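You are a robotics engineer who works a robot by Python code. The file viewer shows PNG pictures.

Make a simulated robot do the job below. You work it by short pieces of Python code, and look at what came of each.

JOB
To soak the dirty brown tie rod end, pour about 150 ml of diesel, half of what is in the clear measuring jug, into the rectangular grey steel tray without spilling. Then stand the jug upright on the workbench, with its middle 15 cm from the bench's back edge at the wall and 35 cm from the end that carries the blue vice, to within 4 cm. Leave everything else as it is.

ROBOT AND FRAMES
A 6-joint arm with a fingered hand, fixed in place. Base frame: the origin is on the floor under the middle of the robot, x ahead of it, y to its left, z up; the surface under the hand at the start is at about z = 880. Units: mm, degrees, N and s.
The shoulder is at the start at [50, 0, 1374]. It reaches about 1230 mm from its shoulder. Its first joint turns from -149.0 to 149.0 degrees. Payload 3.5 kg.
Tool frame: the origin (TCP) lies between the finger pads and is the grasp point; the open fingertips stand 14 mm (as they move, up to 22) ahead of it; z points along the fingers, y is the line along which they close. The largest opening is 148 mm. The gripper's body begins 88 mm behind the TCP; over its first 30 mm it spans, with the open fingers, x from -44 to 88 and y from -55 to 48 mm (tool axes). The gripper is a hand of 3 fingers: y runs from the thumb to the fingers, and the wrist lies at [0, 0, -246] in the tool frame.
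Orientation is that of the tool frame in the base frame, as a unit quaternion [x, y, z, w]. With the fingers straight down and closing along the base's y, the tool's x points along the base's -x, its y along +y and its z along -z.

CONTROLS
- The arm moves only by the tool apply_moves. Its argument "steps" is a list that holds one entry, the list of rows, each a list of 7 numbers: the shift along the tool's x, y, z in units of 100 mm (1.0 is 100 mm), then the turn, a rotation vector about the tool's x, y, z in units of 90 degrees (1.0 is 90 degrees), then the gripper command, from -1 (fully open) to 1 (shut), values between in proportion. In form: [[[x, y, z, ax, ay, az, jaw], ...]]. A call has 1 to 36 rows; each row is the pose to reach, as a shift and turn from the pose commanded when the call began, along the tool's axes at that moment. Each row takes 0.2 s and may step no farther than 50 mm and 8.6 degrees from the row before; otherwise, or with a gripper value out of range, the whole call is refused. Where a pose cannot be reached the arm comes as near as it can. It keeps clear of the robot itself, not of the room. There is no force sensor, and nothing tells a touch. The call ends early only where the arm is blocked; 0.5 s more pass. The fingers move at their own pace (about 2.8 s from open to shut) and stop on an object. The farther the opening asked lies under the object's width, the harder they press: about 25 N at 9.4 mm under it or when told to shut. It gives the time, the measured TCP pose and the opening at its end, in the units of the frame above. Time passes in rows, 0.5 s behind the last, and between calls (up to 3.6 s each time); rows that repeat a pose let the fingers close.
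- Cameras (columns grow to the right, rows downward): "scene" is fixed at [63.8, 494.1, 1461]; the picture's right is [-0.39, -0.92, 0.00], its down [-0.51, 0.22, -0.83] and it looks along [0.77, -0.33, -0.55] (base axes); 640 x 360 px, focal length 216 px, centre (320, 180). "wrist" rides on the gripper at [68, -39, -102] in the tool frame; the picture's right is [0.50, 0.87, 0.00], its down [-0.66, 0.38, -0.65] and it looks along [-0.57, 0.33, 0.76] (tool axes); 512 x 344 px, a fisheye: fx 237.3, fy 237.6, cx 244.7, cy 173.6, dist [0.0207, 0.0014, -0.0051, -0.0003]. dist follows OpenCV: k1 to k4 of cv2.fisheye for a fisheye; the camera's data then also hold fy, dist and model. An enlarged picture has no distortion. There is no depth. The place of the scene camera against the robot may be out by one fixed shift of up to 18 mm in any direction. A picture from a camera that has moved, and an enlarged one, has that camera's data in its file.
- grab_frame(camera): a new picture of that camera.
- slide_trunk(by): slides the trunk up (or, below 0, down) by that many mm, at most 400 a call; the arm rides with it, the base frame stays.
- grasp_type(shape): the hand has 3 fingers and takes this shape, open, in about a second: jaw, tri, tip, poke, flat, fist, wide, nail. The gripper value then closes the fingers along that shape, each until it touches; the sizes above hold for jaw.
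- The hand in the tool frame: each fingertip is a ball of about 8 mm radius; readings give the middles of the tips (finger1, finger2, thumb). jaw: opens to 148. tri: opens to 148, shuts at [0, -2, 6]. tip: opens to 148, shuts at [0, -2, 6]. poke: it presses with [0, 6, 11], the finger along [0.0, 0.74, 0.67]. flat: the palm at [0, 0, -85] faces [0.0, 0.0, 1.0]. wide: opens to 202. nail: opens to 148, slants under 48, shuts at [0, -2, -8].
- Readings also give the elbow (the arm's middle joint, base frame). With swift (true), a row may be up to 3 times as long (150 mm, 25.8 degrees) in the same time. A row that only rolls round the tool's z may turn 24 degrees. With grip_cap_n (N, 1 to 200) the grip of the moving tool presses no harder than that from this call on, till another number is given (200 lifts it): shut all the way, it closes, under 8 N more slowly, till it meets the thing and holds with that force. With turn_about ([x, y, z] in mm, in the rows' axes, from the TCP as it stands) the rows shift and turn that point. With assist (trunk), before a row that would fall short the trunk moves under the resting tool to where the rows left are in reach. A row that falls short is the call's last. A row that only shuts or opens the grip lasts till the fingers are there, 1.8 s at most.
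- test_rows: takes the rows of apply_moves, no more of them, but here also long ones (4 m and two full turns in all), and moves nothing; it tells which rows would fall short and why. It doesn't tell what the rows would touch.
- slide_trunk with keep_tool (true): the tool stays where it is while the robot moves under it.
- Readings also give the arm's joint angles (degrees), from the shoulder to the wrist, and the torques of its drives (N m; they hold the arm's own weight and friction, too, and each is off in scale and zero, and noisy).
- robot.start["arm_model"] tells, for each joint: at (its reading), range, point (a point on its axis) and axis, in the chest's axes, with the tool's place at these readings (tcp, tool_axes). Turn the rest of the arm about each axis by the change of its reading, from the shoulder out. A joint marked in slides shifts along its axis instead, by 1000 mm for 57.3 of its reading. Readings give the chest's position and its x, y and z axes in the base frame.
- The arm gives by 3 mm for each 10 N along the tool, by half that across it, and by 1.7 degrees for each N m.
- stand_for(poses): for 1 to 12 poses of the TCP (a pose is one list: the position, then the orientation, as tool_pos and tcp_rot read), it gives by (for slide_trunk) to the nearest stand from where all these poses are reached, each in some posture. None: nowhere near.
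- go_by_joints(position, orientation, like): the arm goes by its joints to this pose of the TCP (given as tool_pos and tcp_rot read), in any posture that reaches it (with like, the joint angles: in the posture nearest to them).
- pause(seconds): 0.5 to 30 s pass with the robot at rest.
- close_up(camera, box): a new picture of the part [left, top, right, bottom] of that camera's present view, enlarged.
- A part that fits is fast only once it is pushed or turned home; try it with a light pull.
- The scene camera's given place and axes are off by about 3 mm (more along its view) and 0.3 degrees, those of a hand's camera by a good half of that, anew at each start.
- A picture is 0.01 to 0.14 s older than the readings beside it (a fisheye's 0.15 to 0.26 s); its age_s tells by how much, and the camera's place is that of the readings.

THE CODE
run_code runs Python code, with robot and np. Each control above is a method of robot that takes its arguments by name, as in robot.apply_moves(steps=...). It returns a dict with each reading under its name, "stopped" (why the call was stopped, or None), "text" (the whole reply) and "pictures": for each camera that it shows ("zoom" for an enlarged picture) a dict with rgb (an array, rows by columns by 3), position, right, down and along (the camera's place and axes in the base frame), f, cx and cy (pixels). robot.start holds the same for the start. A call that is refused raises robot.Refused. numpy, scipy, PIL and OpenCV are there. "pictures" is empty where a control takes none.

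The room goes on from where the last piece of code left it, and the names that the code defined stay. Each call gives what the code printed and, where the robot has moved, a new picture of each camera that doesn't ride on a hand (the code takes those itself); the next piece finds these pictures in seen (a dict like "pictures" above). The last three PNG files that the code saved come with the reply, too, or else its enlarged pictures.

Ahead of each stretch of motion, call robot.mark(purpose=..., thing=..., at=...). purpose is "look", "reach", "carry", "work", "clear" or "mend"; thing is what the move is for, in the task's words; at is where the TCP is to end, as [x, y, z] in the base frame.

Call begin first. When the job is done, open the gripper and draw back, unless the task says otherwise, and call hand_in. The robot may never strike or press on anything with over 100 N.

Request:
begin()

```text
The code runs in /workdir/runs/start0.
time: 0.0
tool_pos: [628.2, 382.7, 1127.8]
tcp_rot: [0.0, 1.0, 0.0, 0.0]
opening: 147.7
shape: jaw
fingertips: [[71.2, 40.4, 6.7], [-70.3, 40.9, 5.9], [-0.5, -82.1, 6.3]]
joint angles: [-33.4, 0.0, 6.5, 8.0, 0.0, -90.0, -56.6]
joint torques: [0.03, 0.02, -0.17, 0.04, -0.02, -0.05, -0.01]
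elbow: [545.9, 326.2, 1373.8]
trunk travel left (down, up): [-889.0, 81.0]
chest position: [0.3, 0.3, 1374.2]
chest axes: [[1.0, -0.0002, 0.0], [0.0002, 1.0, -0.0001], [0.0, 0.0001, 1.0]]
at 0 s; pictures: scene
```

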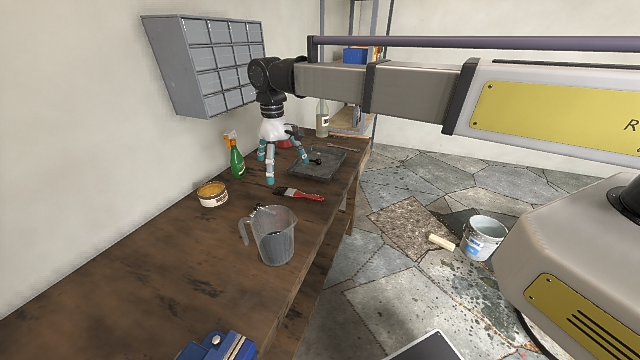

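```python
from PIL import Image
import json
print(robot.start.keys())
for k,v in robot.start.items():
    if k!='pictures': print(k, v)
print({k:(v if k!='rgb' else v.shape) for k,v in robot.start['pictures']['scene'].items()})
w=robot.grab_frame(camera='wrist')
print(w['text'])
W0=w['pictures']['wrist']
print({k:(v if k!='rgb' else v.shape) for k,v in W0.items()})
Image.fromarray(W0['rgb']).resize((1024,688),Image.LANCZOS).save('w0.png')
z=robot.close_up(camera='scene',box=[200,180,360,290])
Z1=z['pictures']['zoom']
print({k:(v if k!='rgb' else v.shape) for k,v in Z1.items()})
Image.fromarray(Z1['rgb']).save('z1.png')
z=robot.close_up(camera='scene',box=[250,110,390,210])
Z2=z['pictures']['zoom']
Image.fromarray(Z2['rgb']).save('z2.png')
```

```text
dict_keys(['stopped', 'text', 'time', 'tool_pos', 'tcp_rot', 'opening', 'shape', 'fingertips', 'joint angles', 'joint torques', 'elbow', 'trunk travel left (down, up)', 'chest position', 'chest axes', 'pictures', 'arm_model'])
stopped None
text time: 0.0
tool_pos: [628.2, 382.7, 1127.8]
tcp_rot: [0.0, 1.0, 0.0, 0.0]
opening: 147.7
shape: jaw
fingertips: [[71.2, 40.4, 6.7], [-70.3, 40.9, 5.9], [-0.5, -82.1, 6.3]]
joint angles: [-33.4, 0.0, 6.5, 8.0, 0.0, -90.0, -56.6]
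joint torques: [0.03, 0.02, -0.17, 0.04, -0.02, -0.05, -0.01]
elbow: [545.9, 326.2, 1373.8]
trunk travel left (down, up): [-889.0, 81.0]
chest position: [0.3, 0.3, 1374.2]
chest axes: [[1.0, -0.0002, 0.0], [0.0002, 1.0, -0.0001], [0.0, 0.0001, 1.0]]
time 0.0
tool_pos [628.2, 382.7, 1127.8]
tcp_rot [0.0, 1.0, 0.0, 0.0]
opening 147.7
shape jaw
fingertips [[71.2, 40.4, 6.7], [-70.3, 40.9, 5.9], [-0.5, -82.1, 6.3]]
joint angles [-33.4, 0.0, 6.5, 8.0, 0.0, -90.0, -56.6]
joint torques [0.03, 0.02, -0.17, 0.04, -0.02, -0.05, -0.01]
elbow [545.9, 326.2, 1373.8]
trunk travel left (down, up) [-889.0, 81.0]
chest position [0.3, 0.3, 1374.2]
chest axes [[1.0, -0.0002, 0.0], [0.0002, 1.0, -0.0001], [0.0, 0.0001, 1.0]]
arm_model {'at': [-33.43, 0.0, 6.47, 8.05, 0.0, -90.0, -56.56], 'range': [[-147.0, 147.0], [0.0, 0.0], [0.0, 16.0], [0.0, 16.0], [-164.0, 164.0], [-115.0, 115.0], [-172.0, 172.0]], 'point': [[50.0, -0.2, -109.9], [50.0, -0.2, 0.1], [411.2, 238.3, 0.1], [545.2, 326.7, 0.1], [545.2, 326.7, 0.1], [628.6, 381.8, 0.1], [628.6, 381.8, -64.9]], 'axis': [[0.0, 0.0001, -1.0], [0.0, 0.0, 0.0], [0.8346, 0.5509, 0.0001], [0.8346, 0.5509, 0.0001], [0.8346, 0.5509, 0.0001], [0.5509, -0.8346, 0.0], [0.0, 0.0001, -1.0]], 'slides': [False, False, True, True, False, False, False], 'tcp': [628.7, 381.8, -245.6], 'tool_axes': [[-1.0, 0.0001, 0.0], [0.0001, 1.0, 0.0001], [0.0, 0.0001, -1.0]]}
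{'position': array([  63.8,  494.1, 1461. ]), 'right': array([-0.3932, -0.9195,  0.    ]), 'down': array([-0.5098,  0.218 , -0.8322]), 'along': array([ 0.7652, -0.3272, -0.5544]), 'f': 216.2, 'cx': 320.0, 'cy': 180.0, 'age_s': 0.05, 'rgb': (360, 640, 3)}
taken
{'position': array([ 561.2,  343.7, 1232.3]), 'right': array([-0.499 ,  0.8666, -0.    ]), 'down': array([0.6558, 0.3777, 0.6537]), 'along': array([ 0.5664,  0.3261, -0.7568]), 'f': 237.3, 'cx': 244.7, 'cy': 173.6, 'fy': 237.6, 'dist': array([ 0.0207,  0.0014, -0.0051, -0.0003]), 'model': 'fisheye', 'age_s': 0.163, 'rgb': (344, 512, 3)}
{'position': array([  63.8,  494.1, 1461. ]), 'right': array([-0.3932, -0.9195,  0.    ]), 'down': array([-0.5098,  0.218 , -0.8322]), 'along': array([ 0.7652, -0.3272, -0.5544]), 'f': 707.6, 'cx': 450.9, 'cy': 0.0, 'age_s': 0.05, 'rgb': (360, 640, 3)}
at 0 s; pictures: w0.png, z1.png, z2.png
```

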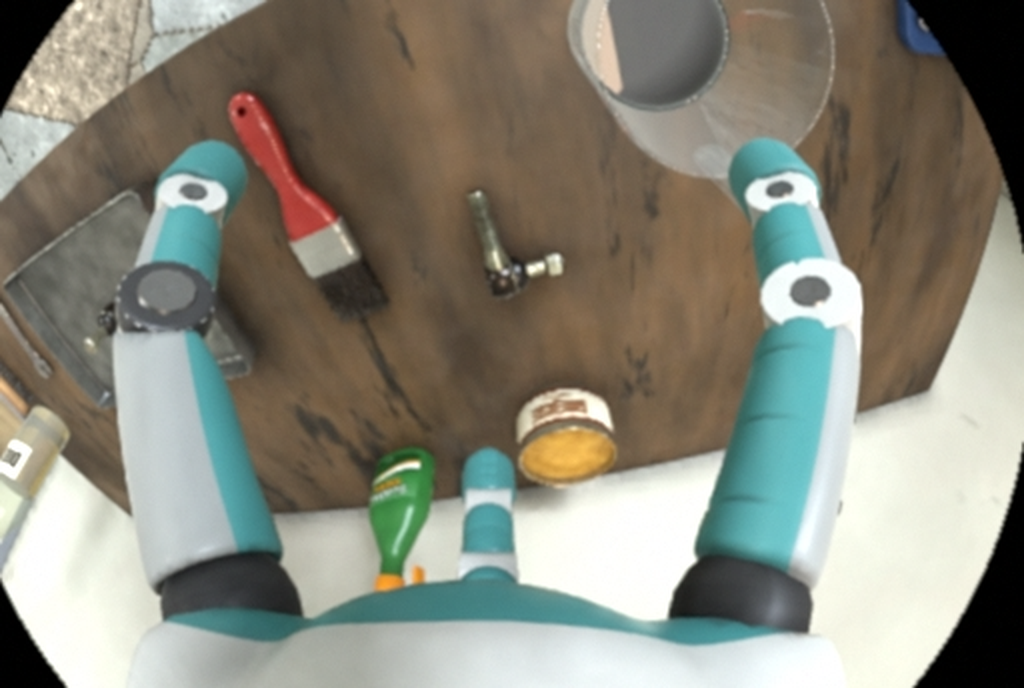

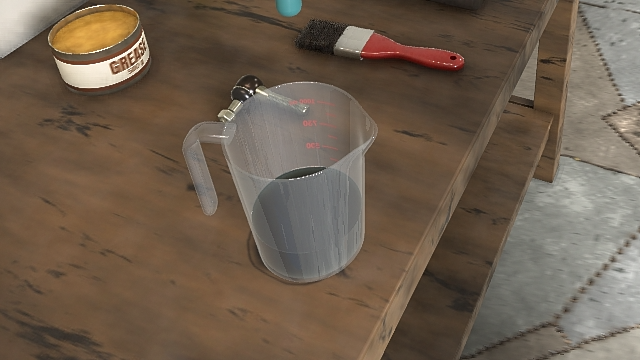

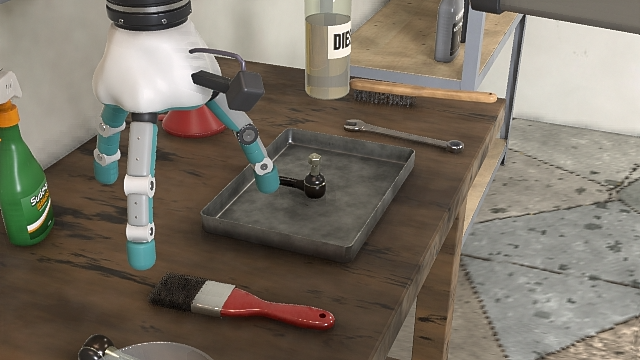

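```python
S0=robot.start['pictures']['scene']
def zoom(cam,box,name,scale=2):
    z=robot.close_up(camera=cam,box=box)['pictures']['zoom']
    im=Image.fromarray(z['rgb']); im=im.resize((im.width*scale,im.height*scale),Image.LANCZOS); im.save(name)
    print(name,{k:(v if k!='rgb' else v.shape) for k,v in z.items()})
    return z
ZJ=zoom('scene',[215,198,335,273],'zj.png')
ZT=zoom('scene',[270,135,370,190],'zt.png')
Image.fromarray(S0['rgb']).resize((1600,900),Image.LANCZOS).save('s0.png')
```

```text
zj.png {'position': array([  63.8,  494.1, 1461. ]), 'right': array([-0.3932, -0.9195,  0.    ]), 'down': array([-0.5098,  0.218 , -0.8322]), 'along': array([ 0.7652, -0.3272, -0.5544]), 'f': 1037.9, 'cx': 536.0, 'cy': -86.4, 'age_s': 0.05, 'rgb': (360, 640, 3)}
zt.png {'position': array([  63.8,  494.1, 1461. ]), 'right': array([-0.3932, -0.9195,  0.    ]), 'down': array([-0.5098,  0.218 , -0.8322]), 'along': array([ 0.7652, -0.3272, -0.5544]), 'f': 1383.8, 'cx': 320.0, 'cy': 292.0, 'age_s': 0.05, 'rgb': (360, 640, 3)}
at 0 s; pictures: zj.png, zt.png, s0.png
```

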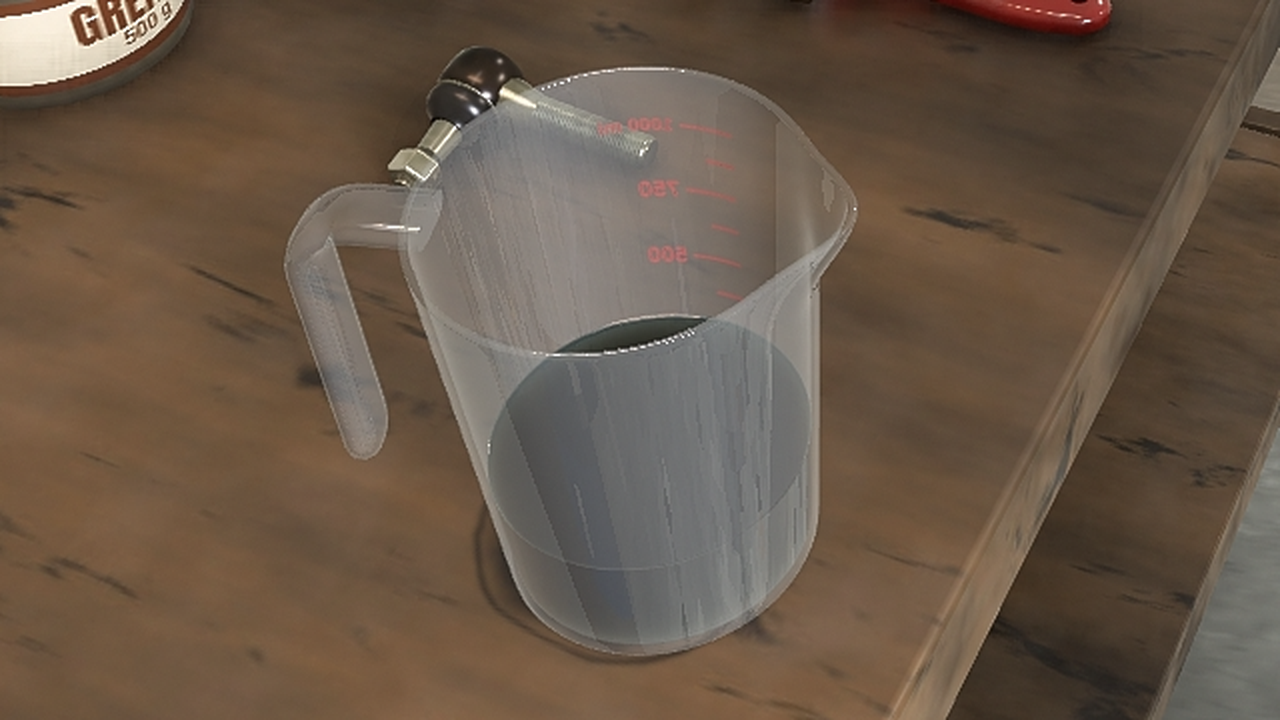

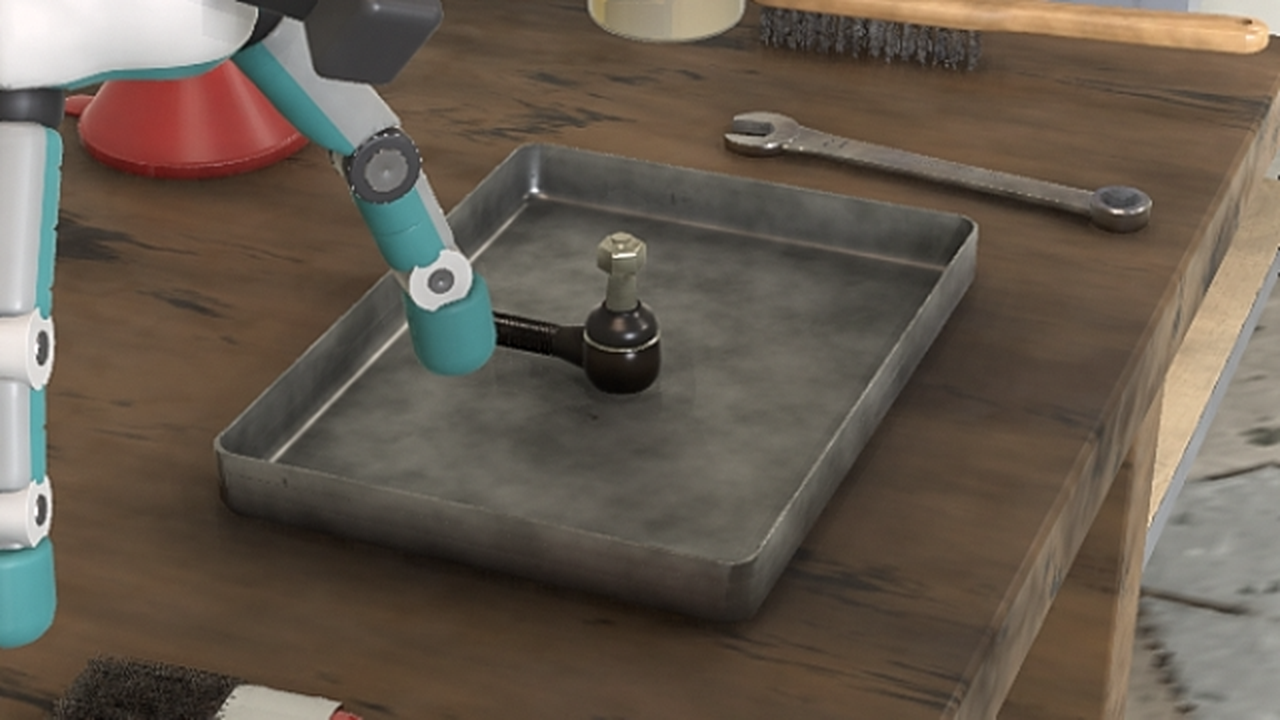

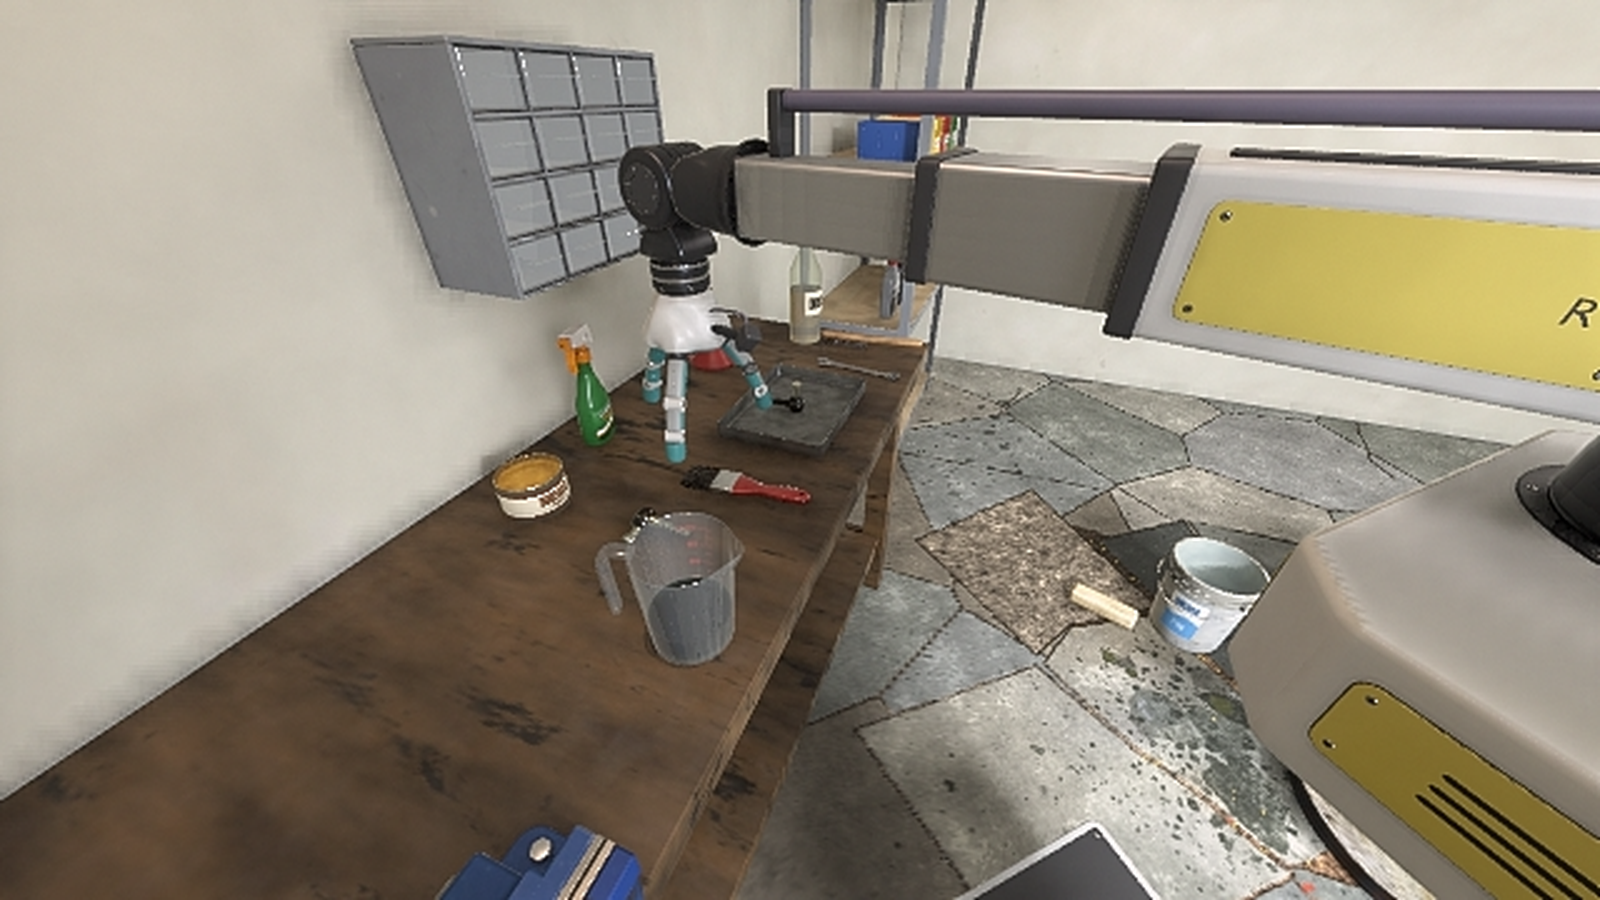

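```python
import cv2
from scipy.spatial.transform import Rotation as Rot
from scipy.optimize import least_squares
np.set_printoptions(precision=1,suppress=True)
def ray(P,u,v):
    if P.get('model')=='fisheye':
        x=(u-P['cx'])/P['f']; y=(v-P['cy'])/P['fy']
        rd=np.hypot(x,y); th=rd; k=P['dist']
        for _ in range(30):
            th=rd/(1+k[0]*th**2+k[1]*th**4+k[2]*th**6+k[3]*th**8)
        d=np.sin(th)*(x*P['right']+y*P['down'])/max(rd,1e-9)+np.cos(th)*P['along']
    else:
        d=(u-P['cx'])/P['f']*P['right']+(v-P['cy'])/P['f']*P['down']+P['along']
    return np.array(P['position'],float),d/np.linalg.norm(d)
def onz(P,u,v,z):
    o,d=ray(P,u,v); return o+d*(z-o[2])/d[2]
def proj(P,X):
    X=np.atleast_2d(X)-P['position']
    x=X@P['right'];y=X@P['down'];z=X@P['along']
    if P.get('model')=='fisheye':
        r=np.hypot(x,y); th=np.arctan2(r,z);k=P['dist']
        td=th*(1+k[0]*th**2+k[1]*th**4+k[2]*th**6+k[3]*th**8)
        return np.c_[P['cx']+P['f']*td*x/r,P['cy']+P['fy']*td*y/r]
    return np.c_[P['cx']+P['f']*x/z,P['cy']+P['f']*y/z]
def tri(*obs):
    A=np.zeros((3,3));b=np.zeros(3);rs=[]
    for P,u,v in obs:
        o,d=ray(P,u,v);M=np.eye(3)-np.outer(d,d);A+=M;b+=M@o;rs.append((o,M))
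    X=np.linalg.solve(A,b)
    return X,[round(float(np.linalg.norm(M@(X-o))),1) for o,M in rs]
print('back corner',onz(W0,465,195,880))
for p in [(140,257),(215,247),(330,230),(440,202),(465,195),(480,155),(497,105),(130,0),(70,37),(5,95),(65,257),(32,228)]:
    print(p,onz(W0,*p,880))
for p in [(0,800),(300,600),(560,425),(650,372),(750,318),(925,345),(860,487),(760,668),(645,880)]:
    print('s',p,onz(S0,p[0]/2.5,p[1]/2.5,880))
ZW1=zoom('wrist',[270,0,430,107],'zw1.png')
ZW2=zoom('wrist',[380,90,512,230],'zw2.png')
ZW3=zoom('wrist',[90,30,300,171],'zw3.png')
```

```text
back corner [ 560.6 1129.5  880. ]
(140, 257) [1311.   377.6  880. ]
(215, 247) [1102.3  559.   880. ]
(330, 230) [883.3 791.4 880. ]
(440, 202) [ 635.  1044.8  880. ]
(465, 195) [ 560.6 1129.5  880. ]
(480, 155) [ 455.6 1005.9  880. ]
(497, 105) [344.3 903.5 880. ]
(130, 0) [623.9 191.5 880. ]
(70, 37) [712.7 103.5 880. ]
(5, 95) [889.5 -68.4 880. ]
(65, 257) [1598.    74.3  880. ]
(32, 228) [1460.7  -65.4  880. ]
s (0, 800) [ 604.3 1118.5  880. ]
s (300, 600) [794.3 926.1 880. ]
s (560, 425) [1148.7  574.1  880. ]
s (650, 372) [1331.9  355.7  880. ]
s (750, 318) [1596.     5.4  880. ]
s (925, 345) [1207.8 -367.2  880. ]
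s (860, 487) [716.3 100.3 880. ]
s (760, 668) [448.1 382.3 880. ]
s (645, 880) [289.4 546.6 880. ]
zw1.png {'position': array([ 561.2,  343.7, 1232.3]), 'right': array([-0.5,  0.9, -0. ]), 'down': array([0.7, 0.4, 0.7]), 'along': array([ 0.6,  0.3, -0.8]), 'f': 438.8, 'cx': -48.4, 'cy': 581.3, 'age_s': 0.163, 'rgb': (512, 512, 3)}
zw2.png {'position': array([ 561.2,  343.7, 1232.3]), 'right': array([-0.5,  0.9, -0. ]), 'down': array([0.7, 0.4, 0.7]), 'along': array([ 0.6,  0.3, -0.8]), 'f': 119.4, 'cx': 255.8, 'cy': 255.8, 'age_s': 0.163, 'rgb': (512, 512, 3)}
zw3.png {'position': array([ 561.2,  343.7, 1232.3]), 'right': array([-0.5,  0.9, -0. ]), 'down': array([0.7, 0.4, 0.7]), 'along': array([ 0.6,  0.3, -0.8]), 'f': 445.4, 'cx': 391.9, 'cy': 440.2, 'age_s': 0.163, 'rgb': (512, 512, 3)}
at 0 s; pictures: zw1.png, zw2.png, zw3.png
```

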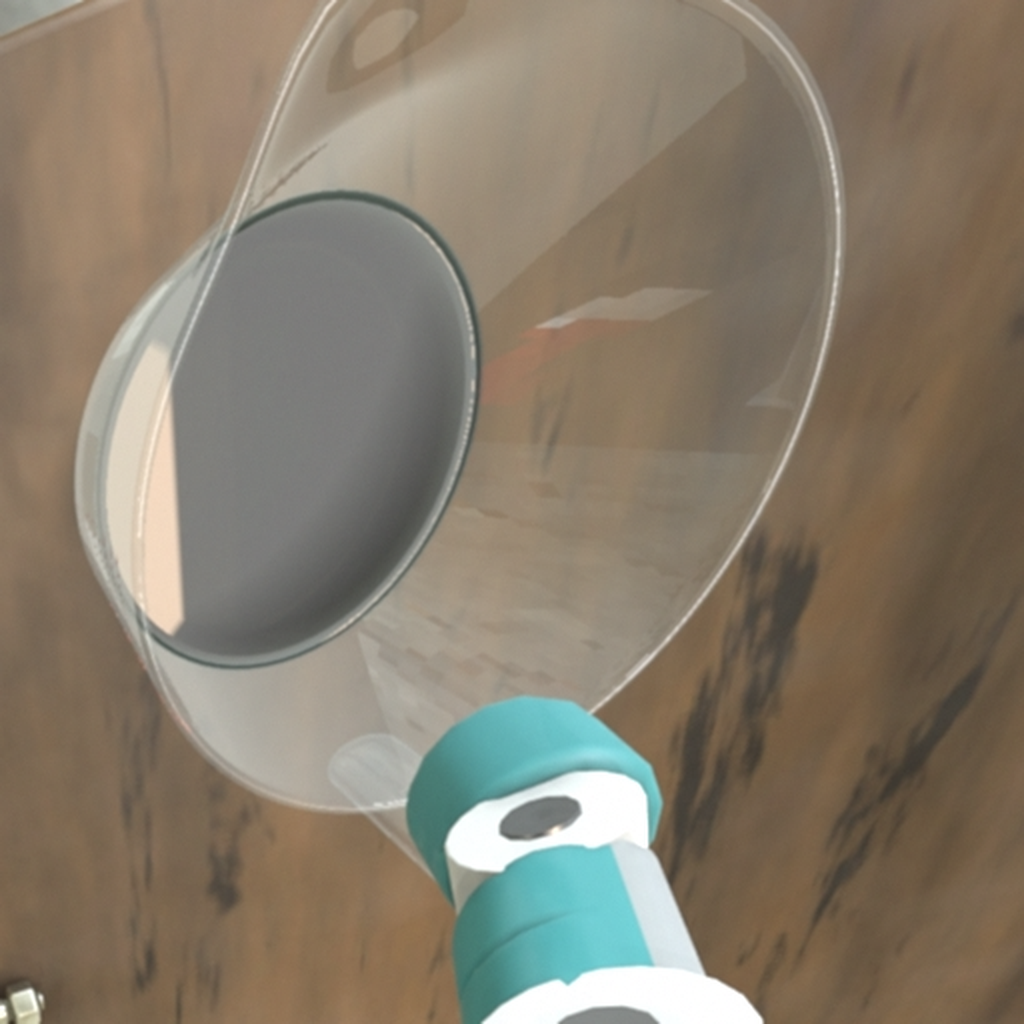

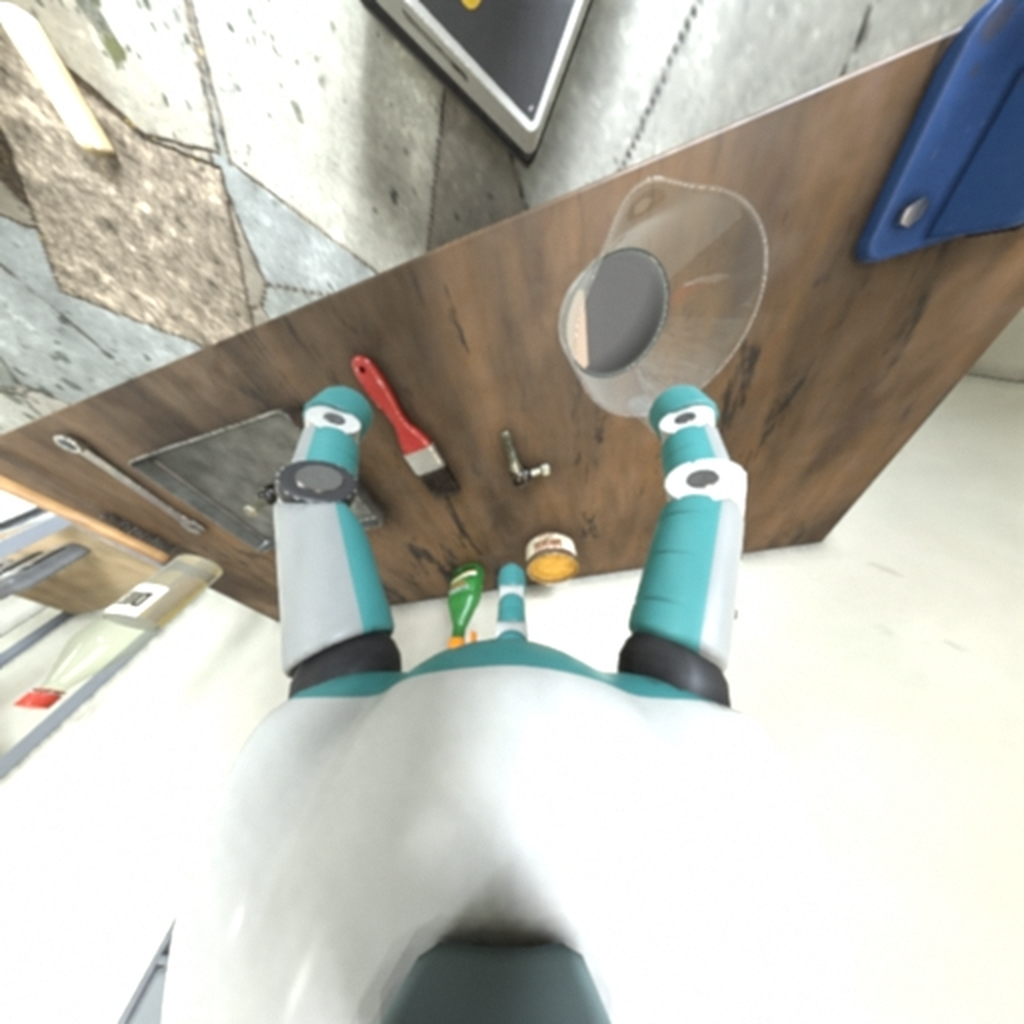

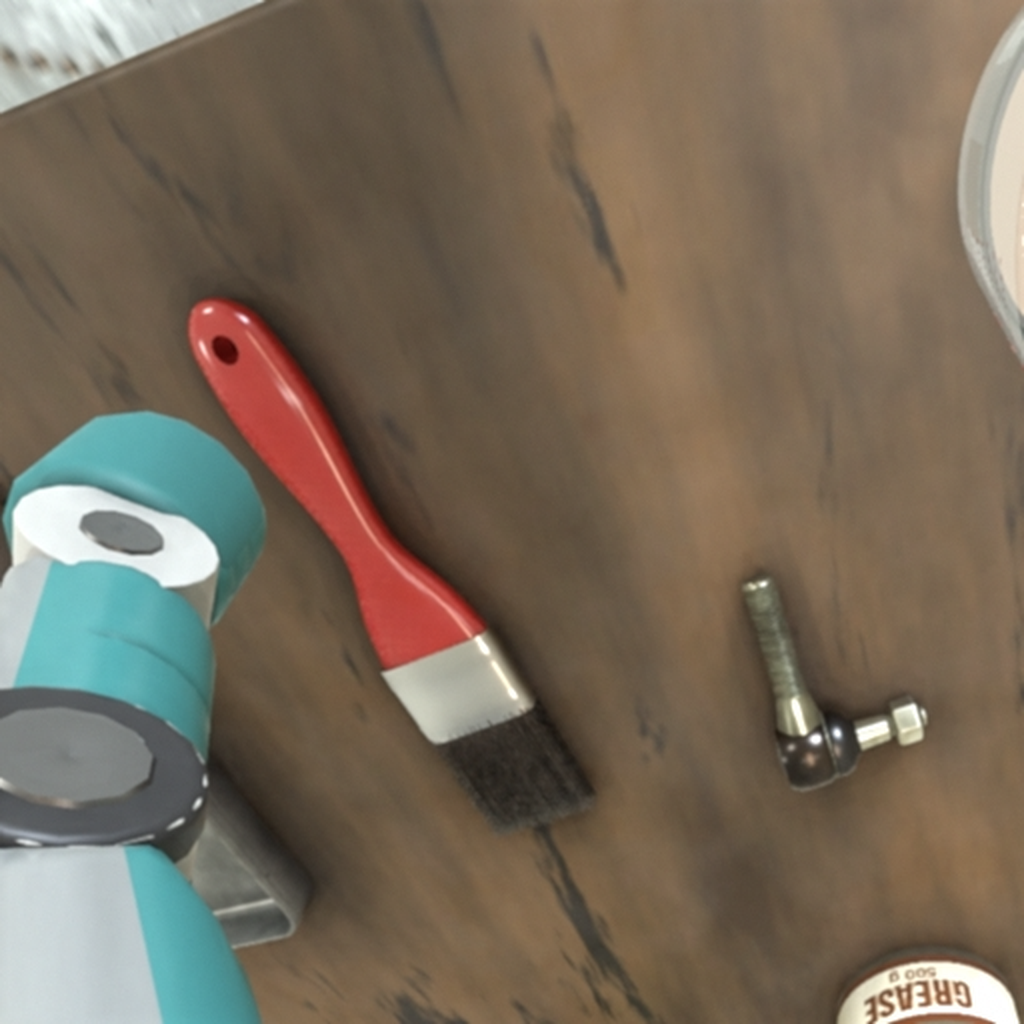

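```python
from PIL import ImageDraw
def overlay(P,name,pts=(),lines=(),scale=2,r=3):
    im=Image.fromarray(P['rgb']); im=im.resize((im.width*scale,im.height*scale),Image.LANCZOS)
    d=ImageDraw.Draw(im)
    for X in pts:
        u,v=proj(P,X)[0]*scale; d.ellipse([u-r,v-r,u+r,v+r],outline=(255,0,255))
    for L in lines:
        uv=proj(P,L)*scale
        for u,v in uv: d.ellipse([u-1,v-1,u+1,v+1],fill=(0,255,0))
    im.save(name)
ZB=zoom('scene',[245,150,345,215],'zb.png')
tips=np.array([[628.2-71.2,382.7+40.4,1127.8-6.7],[628.2+70.3,382.7+40.9,1127.8-5.9],[628.2+.5,382.7-82.1,1127.8-6.3]])
overlay(ZB,'zb.png',pts=tips)
ZW4=zoom('wrist',[280,0,400,60],'zw4.png')
ZW5=zoom('wrist',[0,80,130,215],'zw5.png')
```

```text
zb.png {'position': array([  63.8,  494.1, 1461. ]), 'right': array([-0.4, -0.9,  0. ]), 'down': array([-0.5,  0.2, -0.8]), 'along': array([ 0.8, -0.3, -0.6]), 'f': 1197.6, 'cx': 458.5, 'cy': 166.2, 'age_s': 0.05, 'rgb': (360, 640, 3)}
zw4.png {'position': array([ 561.2,  343.7, 1232.3]), 'right': array([-0.5,  0.9, -0. ]), 'down': array([0.7, 0.4, 0.7]), 'along': array([ 0.6,  0.3, -0.8]), 'f': 638.0, 'cx': -103.2, 'cy': 764.7, 'age_s': 0.163, 'rgb': (512, 512, 3)}
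zw5.png {'position': array([ 561.2,  343.7, 1232.3]), 'right': array([-0.5,  0.9, -0. ]), 'down': array([0.7, 0.4, 0.7]), 'along': array([ 0.6,  0.3, -0.8]), 'f': 411.5, 'cx': 727.6, 'cy': 338.0, 'age_s': 0.163, 'rgb': (512, 512, 3)}
at 0 s; pictures: zb.png, zw4.png, zw5.png
```

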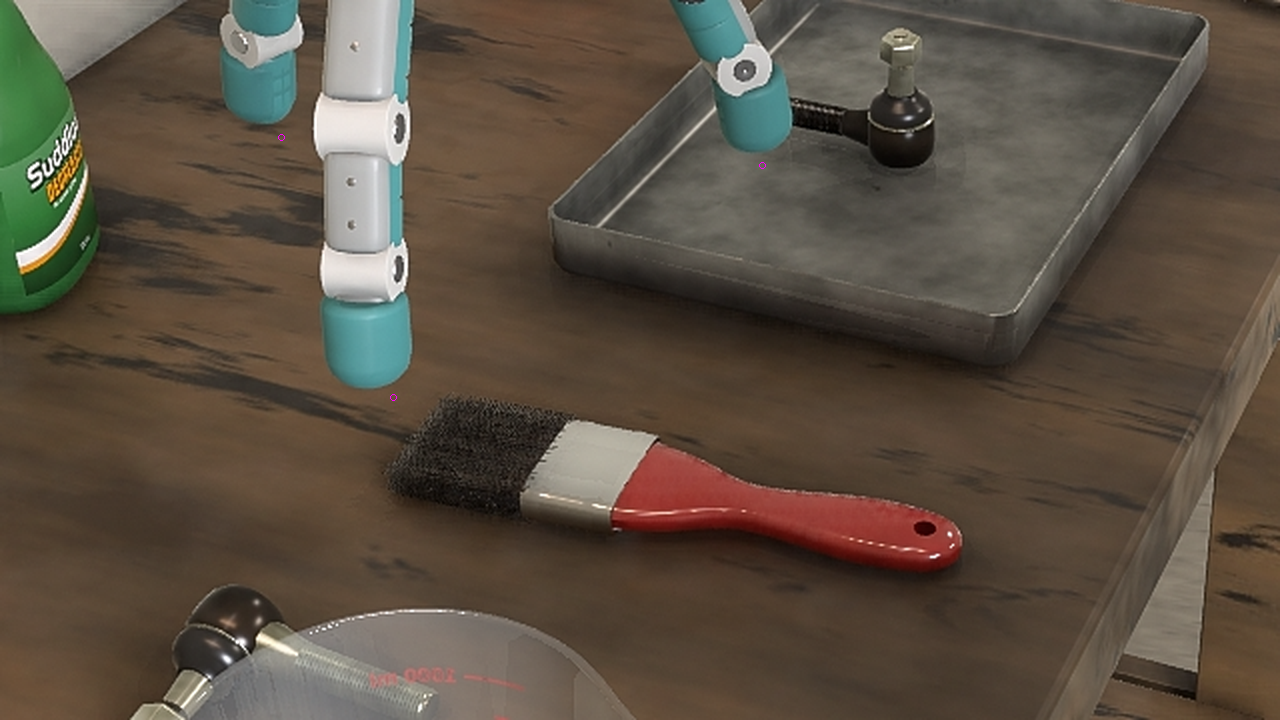

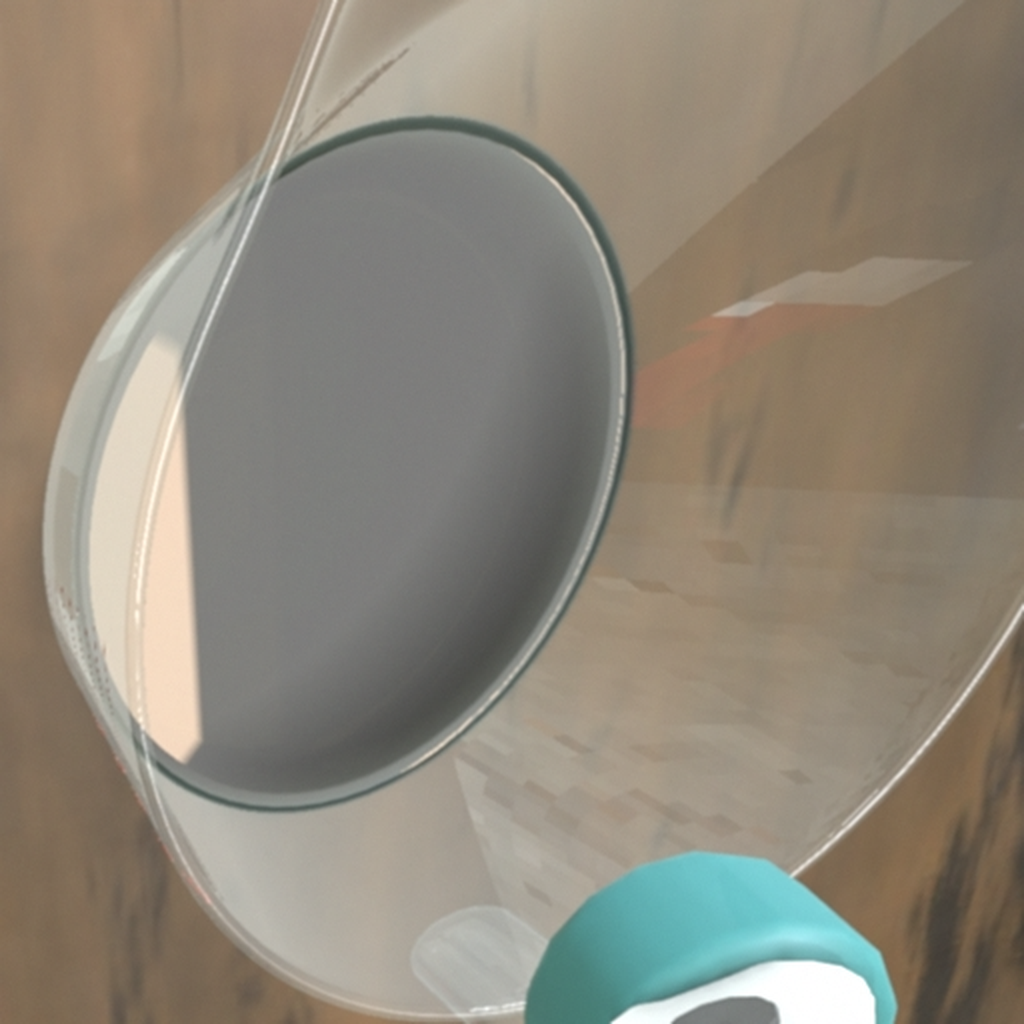

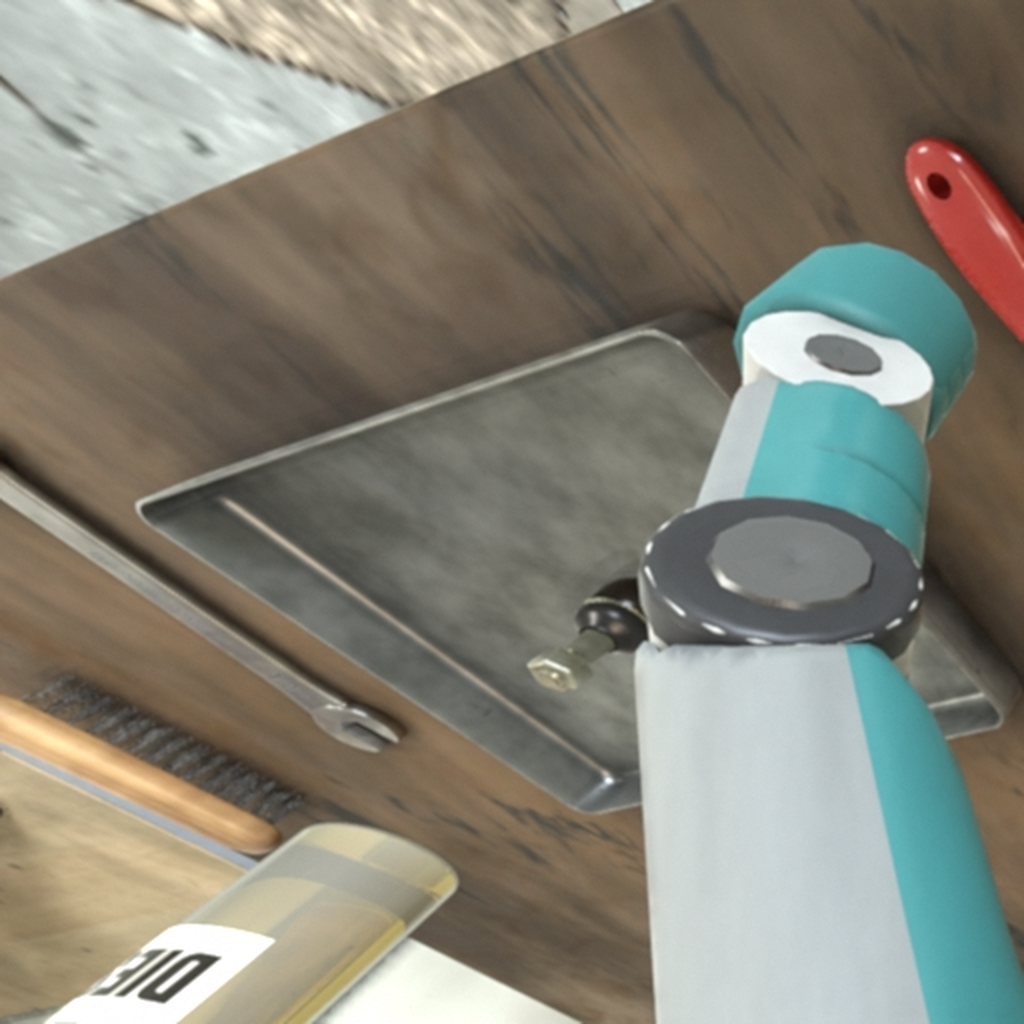

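```python
pairs={
'hole':((ZB,924,528),(ZW3,225,349)),
'ferr':((ZB,658,438),(ZW3,385,672)),
'mark':((ZB,385,567),(ZW3,652,735)),
'nut':((ZT,621,240),(ZW5,550,673)),
'tc_fr':((ZT,975,222),(ZW5,138,508)),
'tc_br':((ZT,527,146),(ZW5,590,812)),
'tc_bl':((ZT,217,442),(ZW5,1000,727)),
'tc_fl':((ZT,745,562),(ZW5,665,333)),
'rodtip':((ZJ,648,148),(ZW3,757,585)),
'spout':((ZJ,857,210),(ZW2,655,177)),
}
def adj(P,p):
    Q=dict(P);R=Rot.from_rotvec(np.radians(p[3:6])).as_matrix()
    Q['position']=P['position']+p[:3]
    for k in('right','down','along'):Q[k]=R@P[k]
    return Q
def res(p):
    r=[]
    for k,(a,b) in pairs.items():
        o1,d1=ray(adj(a[0],p),a[1]/2,a[2]/2);o2,d2=ray(b[0],b[1]/2,b[2]/2)
        n=np.cross(d1,d2);n/=np.linalg.norm(n);r.append((o1-o2)@n/1.5)
    uv=proj(adj(ZB,p),tips)*2-np.array([[367+8,358],[259+7,98],[756-7,126]])
    r+=list(uv.ravel()/8)
    r+=list(p[:3]/10)+list(p[3:]/0.25)
    return np.array(r)
sol=least_squares(res,np.zeros(6));pc=sol.x;print(pc.round(2).tolist(),res(pc))
for k,(a,b) in pairs.items():
    print(k,tri((adj(a[0],pc),a[1]/2,a[2]/2),(b[0],b[1]/2,b[2]/2)))
```

```text
[2.44, -2.71, -11.21, 0.02, 0.27, 0.03] [ 1.1  0.1  1.2 -0.3 -0.  -0.4 -1.1 -0.1  0.3 -1.7  0.4 -0.3  0.2 -0.1
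  0.6 -0.   0.2 -0.3 -1.1  0.1  1.1  0.1]
hole (array([705.1, 214.1, 894.4]), [0.8, 0.8])
ferr (array([798.3, 287.8, 893.3]), [0.1, 0.1])
mark (array([780.8, 400.4, 877.6]), [0.9, 0.9])
nut (array([968.2, 113.7, 954.8]), [0.2, 0.2])
tc_fr (array([1010.3,  -71.4,  907.6]), [0.0, 0.0])
tc_br (array([1202.7,   64. ,  885.6]), [0.3, 0.3])
tc_bl (array([963.5, 283.8, 905.4]), [0.9, 0.9])
tc_fl (array([803.9, 135.1, 908.8]), [0.1, 0.1])
rodtip (array([689.5, 405.5, 889.2]), [0.2, 0.2])
spout (array([ 482.8,  380.4, 1032.2]), [1.3, 1.3])
at 0 s; pictures: none, as the robot has not moved
```

```python
A=lambda P:adj(P,pc)
def circ(c,r,z,n=120):
    t=np.linspace(0,2*np.pi,n);return np.c_[c[0]+r*np.cos(t),c[1]+r*np.sin(t),np.full(n,z)]
def cres(P,pts,c,r,z,s=2):
    return [np.hypot(*(onz(P,u/s,v/s,z)[:2]-c))-r for u,v in pts]
rimS=[(405,240),(450,328),(500,348),(560,355),(620,351),(540,87),(600,71),(660,68),(720,77),(770,105),(465,137)]
rimW=[(838,200),(836,280),(815,380),(770,490),(700,600),(640,668),(600,703),(400,803),(330,808),(260,792),(200,750),(160,685),(140,590),(145,480),(170,385),(800,70),(828,140)]
liqW=[(430,117),(350,133),(290,162),(520,140),(590,210),(630,310),(633,400),(610,520),(560,625),(480,722),(400,778),(290,811),(210,798),(160,768),(76,560),(90,440)]
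liqS=[(670,315),(600,325),(555,350),(510,395),(488,455),(500,515),(550,555),(620,569),(700,555),(770,515),(805,460),(810,420),(790,365),(740,327)]
baseS=[(525,605),(570,640),(635,656),(700,645),(760,612),(800,570)]
f=lambda p:np.r_[cres(A(ZJ),rimS,p[:2],p[2],p[3]),cres(ZW1,rimW,p[:2],p[2],p[3])]
s=least_squares(f,[530,430,60,1030]);print('rim',s.x,s.fun);rim=s.x
f=lambda p:np.r_[cres(A(ZJ),liqS,p[:2],p[2],p[3]),cres(ZW4,liqW,p[:2],p[2],p[3])]
s=least_squares(f,[530,430,50,920]);print('liq',s.x,s.fun);liq=s.x
f=lambda p:np.r_[cres(A(ZJ),baseS,liq[:2],p[0],p[1])]
s=least_squares(f,[47,880]);print('base',s.x,s.fun)
Ls=[circ(rim[:2],rim[2],rim[3]),circ(liq[:2],liq[2],liq[3]),circ(liq[:2],*s.x)]
overlay(A(ZJ),'o1.png',lines=Ls)
overlay(ZW1,'o2.png',lines=Ls)
for p in [(823,541),(870,483),(930,414),(1000,338),(750,553),(600,574),(420,598),(0,436),(300,308),(528,210),(800,98),(950,36)]:
    print(p,onz(ZW2,p[0]/2,p[1]/2,879))
for p in [(0,800),(300,600),(560,425),(650,372),(750,318),(925,345),(860,487),(760,668),(645,880)]:
    print('s',p,onz(A(S0),p[0]/2.5,p[1]/2.5,879))
```

```text
rim [ 520.1  440.    58.8 1025. ] [ 0.3  1.6  0.5 -0.8 -1.3  0.8  0.7  0.1  0.2 -1.5 -1.5  0.3  0.2  0.1
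 -0.  -0.2 -0.2 -0.6 -0.8 -0.4  0.2  0.6  0.5  0.1  0.1  0.1  0.4  0.3]
liq [520.  440.7  50.3 924.5] [-0.3  1.7  1.1  0.9  0.6  1.2  0.3 -0.4 -0.5  0.6 -0.3 -1.1 -1.3 -0.8
  0.7  0.7  0.8  0.3 -0.3 -0.2 -0.5 -0.4 -0.5 -0.7 -1.  -0.8 -0.7 -0.5
  0.4  1.1]
base [ 51.2 884.9] [ 0.4  0.2  0.7  0.1 -0.7 -0.8]
(823, 541) [ 559.3 1128.7  879. ]
(870, 483) [ 450.8 1012.8  879. ]
(930, 414) [362.5 926.8 879. ]
(1000, 338) [294.2 866.7 879. ]
(750, 553) [ 661.1 1033.7  879. ]
(600, 574) [894.6 793.2 879. ]
(420, 598) [1236.9  432.2  879. ]
(0, 436) [1084.6 -261.2  879. ]
(300, 308) [682.  138.4 879. ]
(528, 210) [495.1 323.3 879. ]
(800, 98) [342.  478.1 879. ]
(950, 36) [277.  543.6 879. ]
s (0, 800) [ 592.2 1102.9  879. ]
s (300, 600) [777.1 914.  879. ]
s (560, 425) [1120.3  570.   879. ]
s (650, 372) [1296.9  357.6  879. ]
s (750, 318) [1550.5   18.2  879. ]
s (925, 345) [1177.1 -345.9  879. ]
s (860, 487) [701.4 107.2 879. ]
s (760, 668) [440.  382.3 879. ]
s (645, 880) [284.8 543.2 879. ]
at 0 s; pictures: o1.png, o2.png
```

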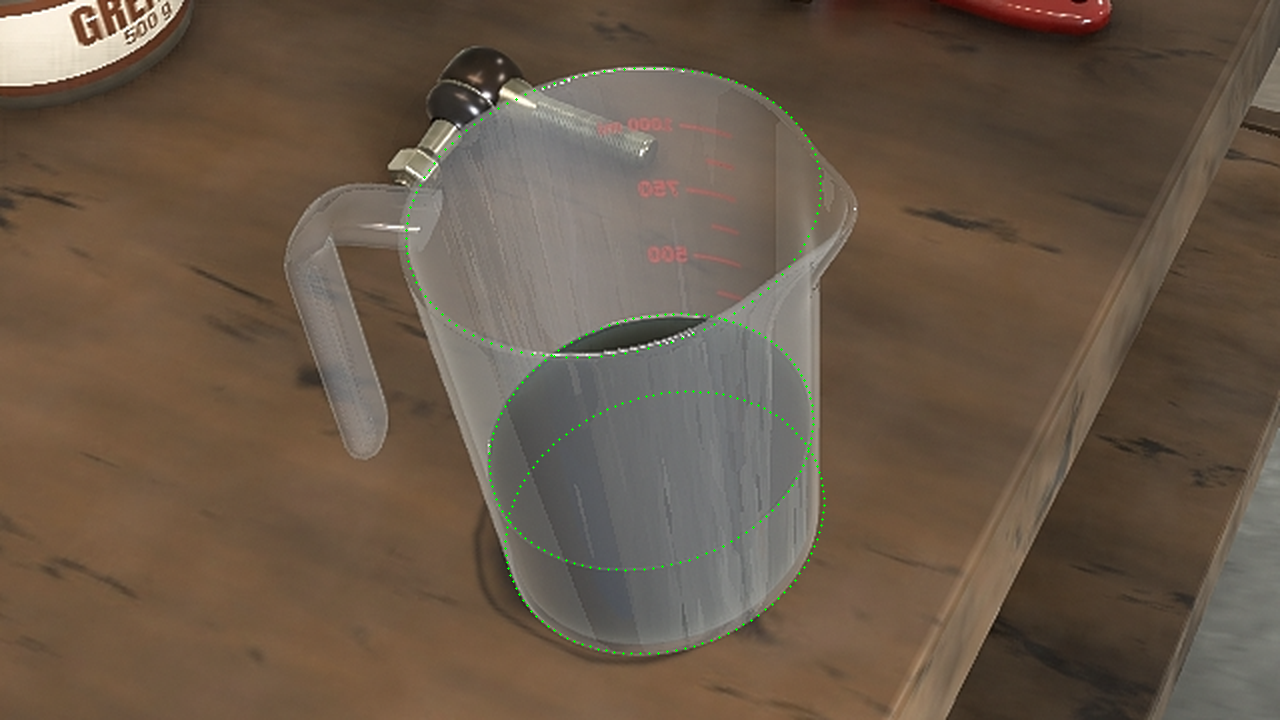

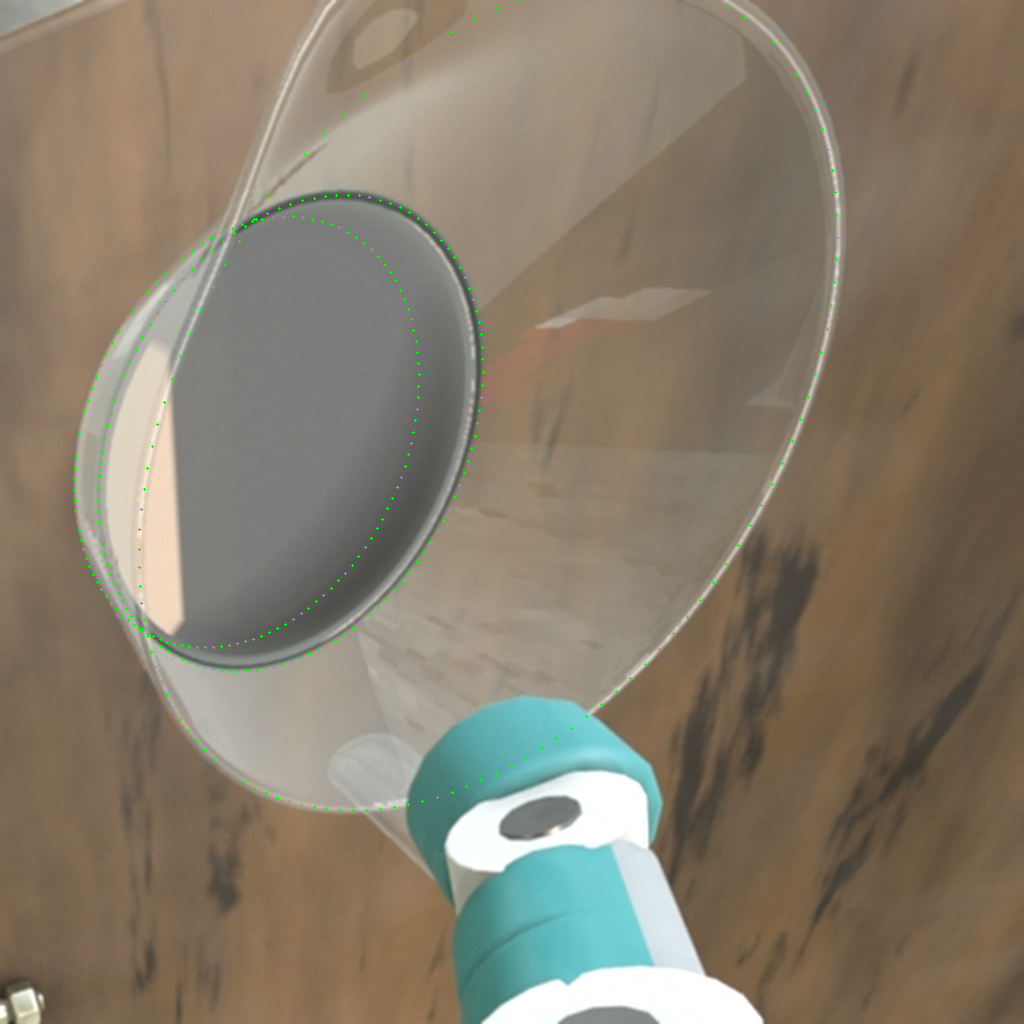

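```python
ZH=zoom('scene',[235,105,335,190],'zh.png',scale=2)
def onplane(P,u,v,n,d0):
    o,d=ray(P,u,v);return o+d*(d0-o@n)/(d@n)
ex=np.array([1.,0,0])
for nm,p,x in [('mid',(385,167),628.2-13),('dist',(440,280),628.2-12),('end',(455,374),628.2-5),('in_tip',(411,335),628.2),('out_tip',(495,330),628.2),('in_dist',(402,280),628.2),('in_mid',(350,190),628.2),('in_prox',(240,65),628.2)]:
    X=onplane(A(ZT),p[0]/2,p[1]/2,ex,x);print(nm,'radius',round(382.7-X[1],1),'ztool',round(1127.8-X[2],1))
for dz in (0.3,0.6,1.5,3.0):
    print(dz,robot.test_rows(steps=[[[0,0,dz,0,0,0,-1]]])['text'])
# cabinet
nb=np.array([.706,.708,0]);tb=np.array([-.708,.706,0])
for p in [(352,41),(441,287)]:
    X=onplane(A(S0),p[0]/2.5,p[1]/2.5,nb,1200);print('cab',X,X@tb);tc=X@tb
for p in [(447,37),(521,297)]:
    X=onplane(A(S0),p[0]/2.5,p[1]/2.5,tb,tc);print('cabf',X,X@nb)
for nm,p,z in [('grease',(534,500),879),('spray',(598,436),879),('funnel',(713,362),879),('bottle',(805,338),879),('vice',(580,826),1000),('vice base',(540,828),890)]:
    X=onz(A(S0),p[0]/2.5,p[1]/2.5,z);print(nm,X,X@nb,X@tb)
```

```text
zh.png {'position': array([  63.8,  494.1, 1461. ]), 'right': array([-0.4, -0.9,  0. ]), 'down': array([-0.5,  0.2, -0.8]), 'along': array([ 0.8, -0.3, -0.6]), 'f': 915.8, 'cx': 468.2, 'cy': 317.6, 'age_s': 0.05, 'rgb': (360, 640, 3)}
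mid radius 63.4 ztool -50.6
dist radius 75.6 ztool -19.0
end radius 80.8 ztool 11.1
in_tip radius 71.7 ztool 0.9
out_tip radius 93.2 ztool 4.1
in_dist radius 70.2 ztool -14.3
in_mid radius 58.7 ztool -40.0
in_prox radius 35.2 ztool -74.9
0.3 would fall short: row 1 (row 1: the arm can't take that pose from this posture; short by 30.0 mm and 0.0 degrees; no clear posture reaches the last pose from here; with assist the robot looks for a place from which the rows are in reach)
fingertips at the last pose, as now bent (base frame): [[558.0, 423.0, 1093.0], [700.0, 423.0, 1093.0], [629.0, 300.0, 1093.0]]
0.6 would fall short: row 1 (row 1: the arm can't take that pose from this posture; short by 60.0 mm and 0.0 degrees; no clear posture reaches the last pose from here; with assist the robot looks for a place from which the rows are in reach)
fingertips at the last pose, as now bent (base frame): [[558.0, 423.0, 1063.0], [700.0, 423.0, 1063.0], [629.0, 300.0, 1063.0]]
1.5 would fall short: row 1 (row 1: the arm can't take that pose from this posture; short by 149.0 mm and 0.0 degrees; the last pose is in reach with the trunk moved by -150.0 mm; with assist the robot looks for a place from which the rows are in reach)
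fingertips at the last pose, as now bent (base frame): [[558.0, 423.0, 973.0], [700.0, 423.0, 973.0], [629.0, 300.0, 973.0]]
3.0 would fall short: row 1 (row 1: the arm can't take that pose from this posture; short by 299.0 mm and 0.0 degrees; the last pose is in reach with the trunk moved by -300.0 mm; with assist the robot looks for a place from which the rows are in reach)
fingertips at the last pose, as now bent (base frame): [[558.0, 423.0, 823.0], [700.0, 423.0, 823.0], [629.0, 300.0, 823.0]]
cab [1029.8  668.  1494.5] -257.5314330663607
cab [1028.1  669.7 1197.8] -255.0801043982608
cabf [ 914.7  555.9 1494.9] 1039.3626997529668
cabf [ 916.2  557.5 1201.9] 1041.555136653527
grease [882.2 622.7 879. ] 1063.6965333356043 -184.9863093024356
spray [1047.   503.6  879. ] 1095.6794141681335 -385.71738180021714
funnel [1293.1  202.7  879. ] 1056.413800706137 -772.4228468375801
bottle [1345.9  -70.8  879. ] 900.0495892534236 -1002.8474018396274
vice [ 290.1  570.4 1000. ] 608.6059782552367 197.314708511725
vice base [357.4 623.3 890. ] 693.5702028387177 186.99577552634713
at 0 s; pictures: scene, zh.png
```

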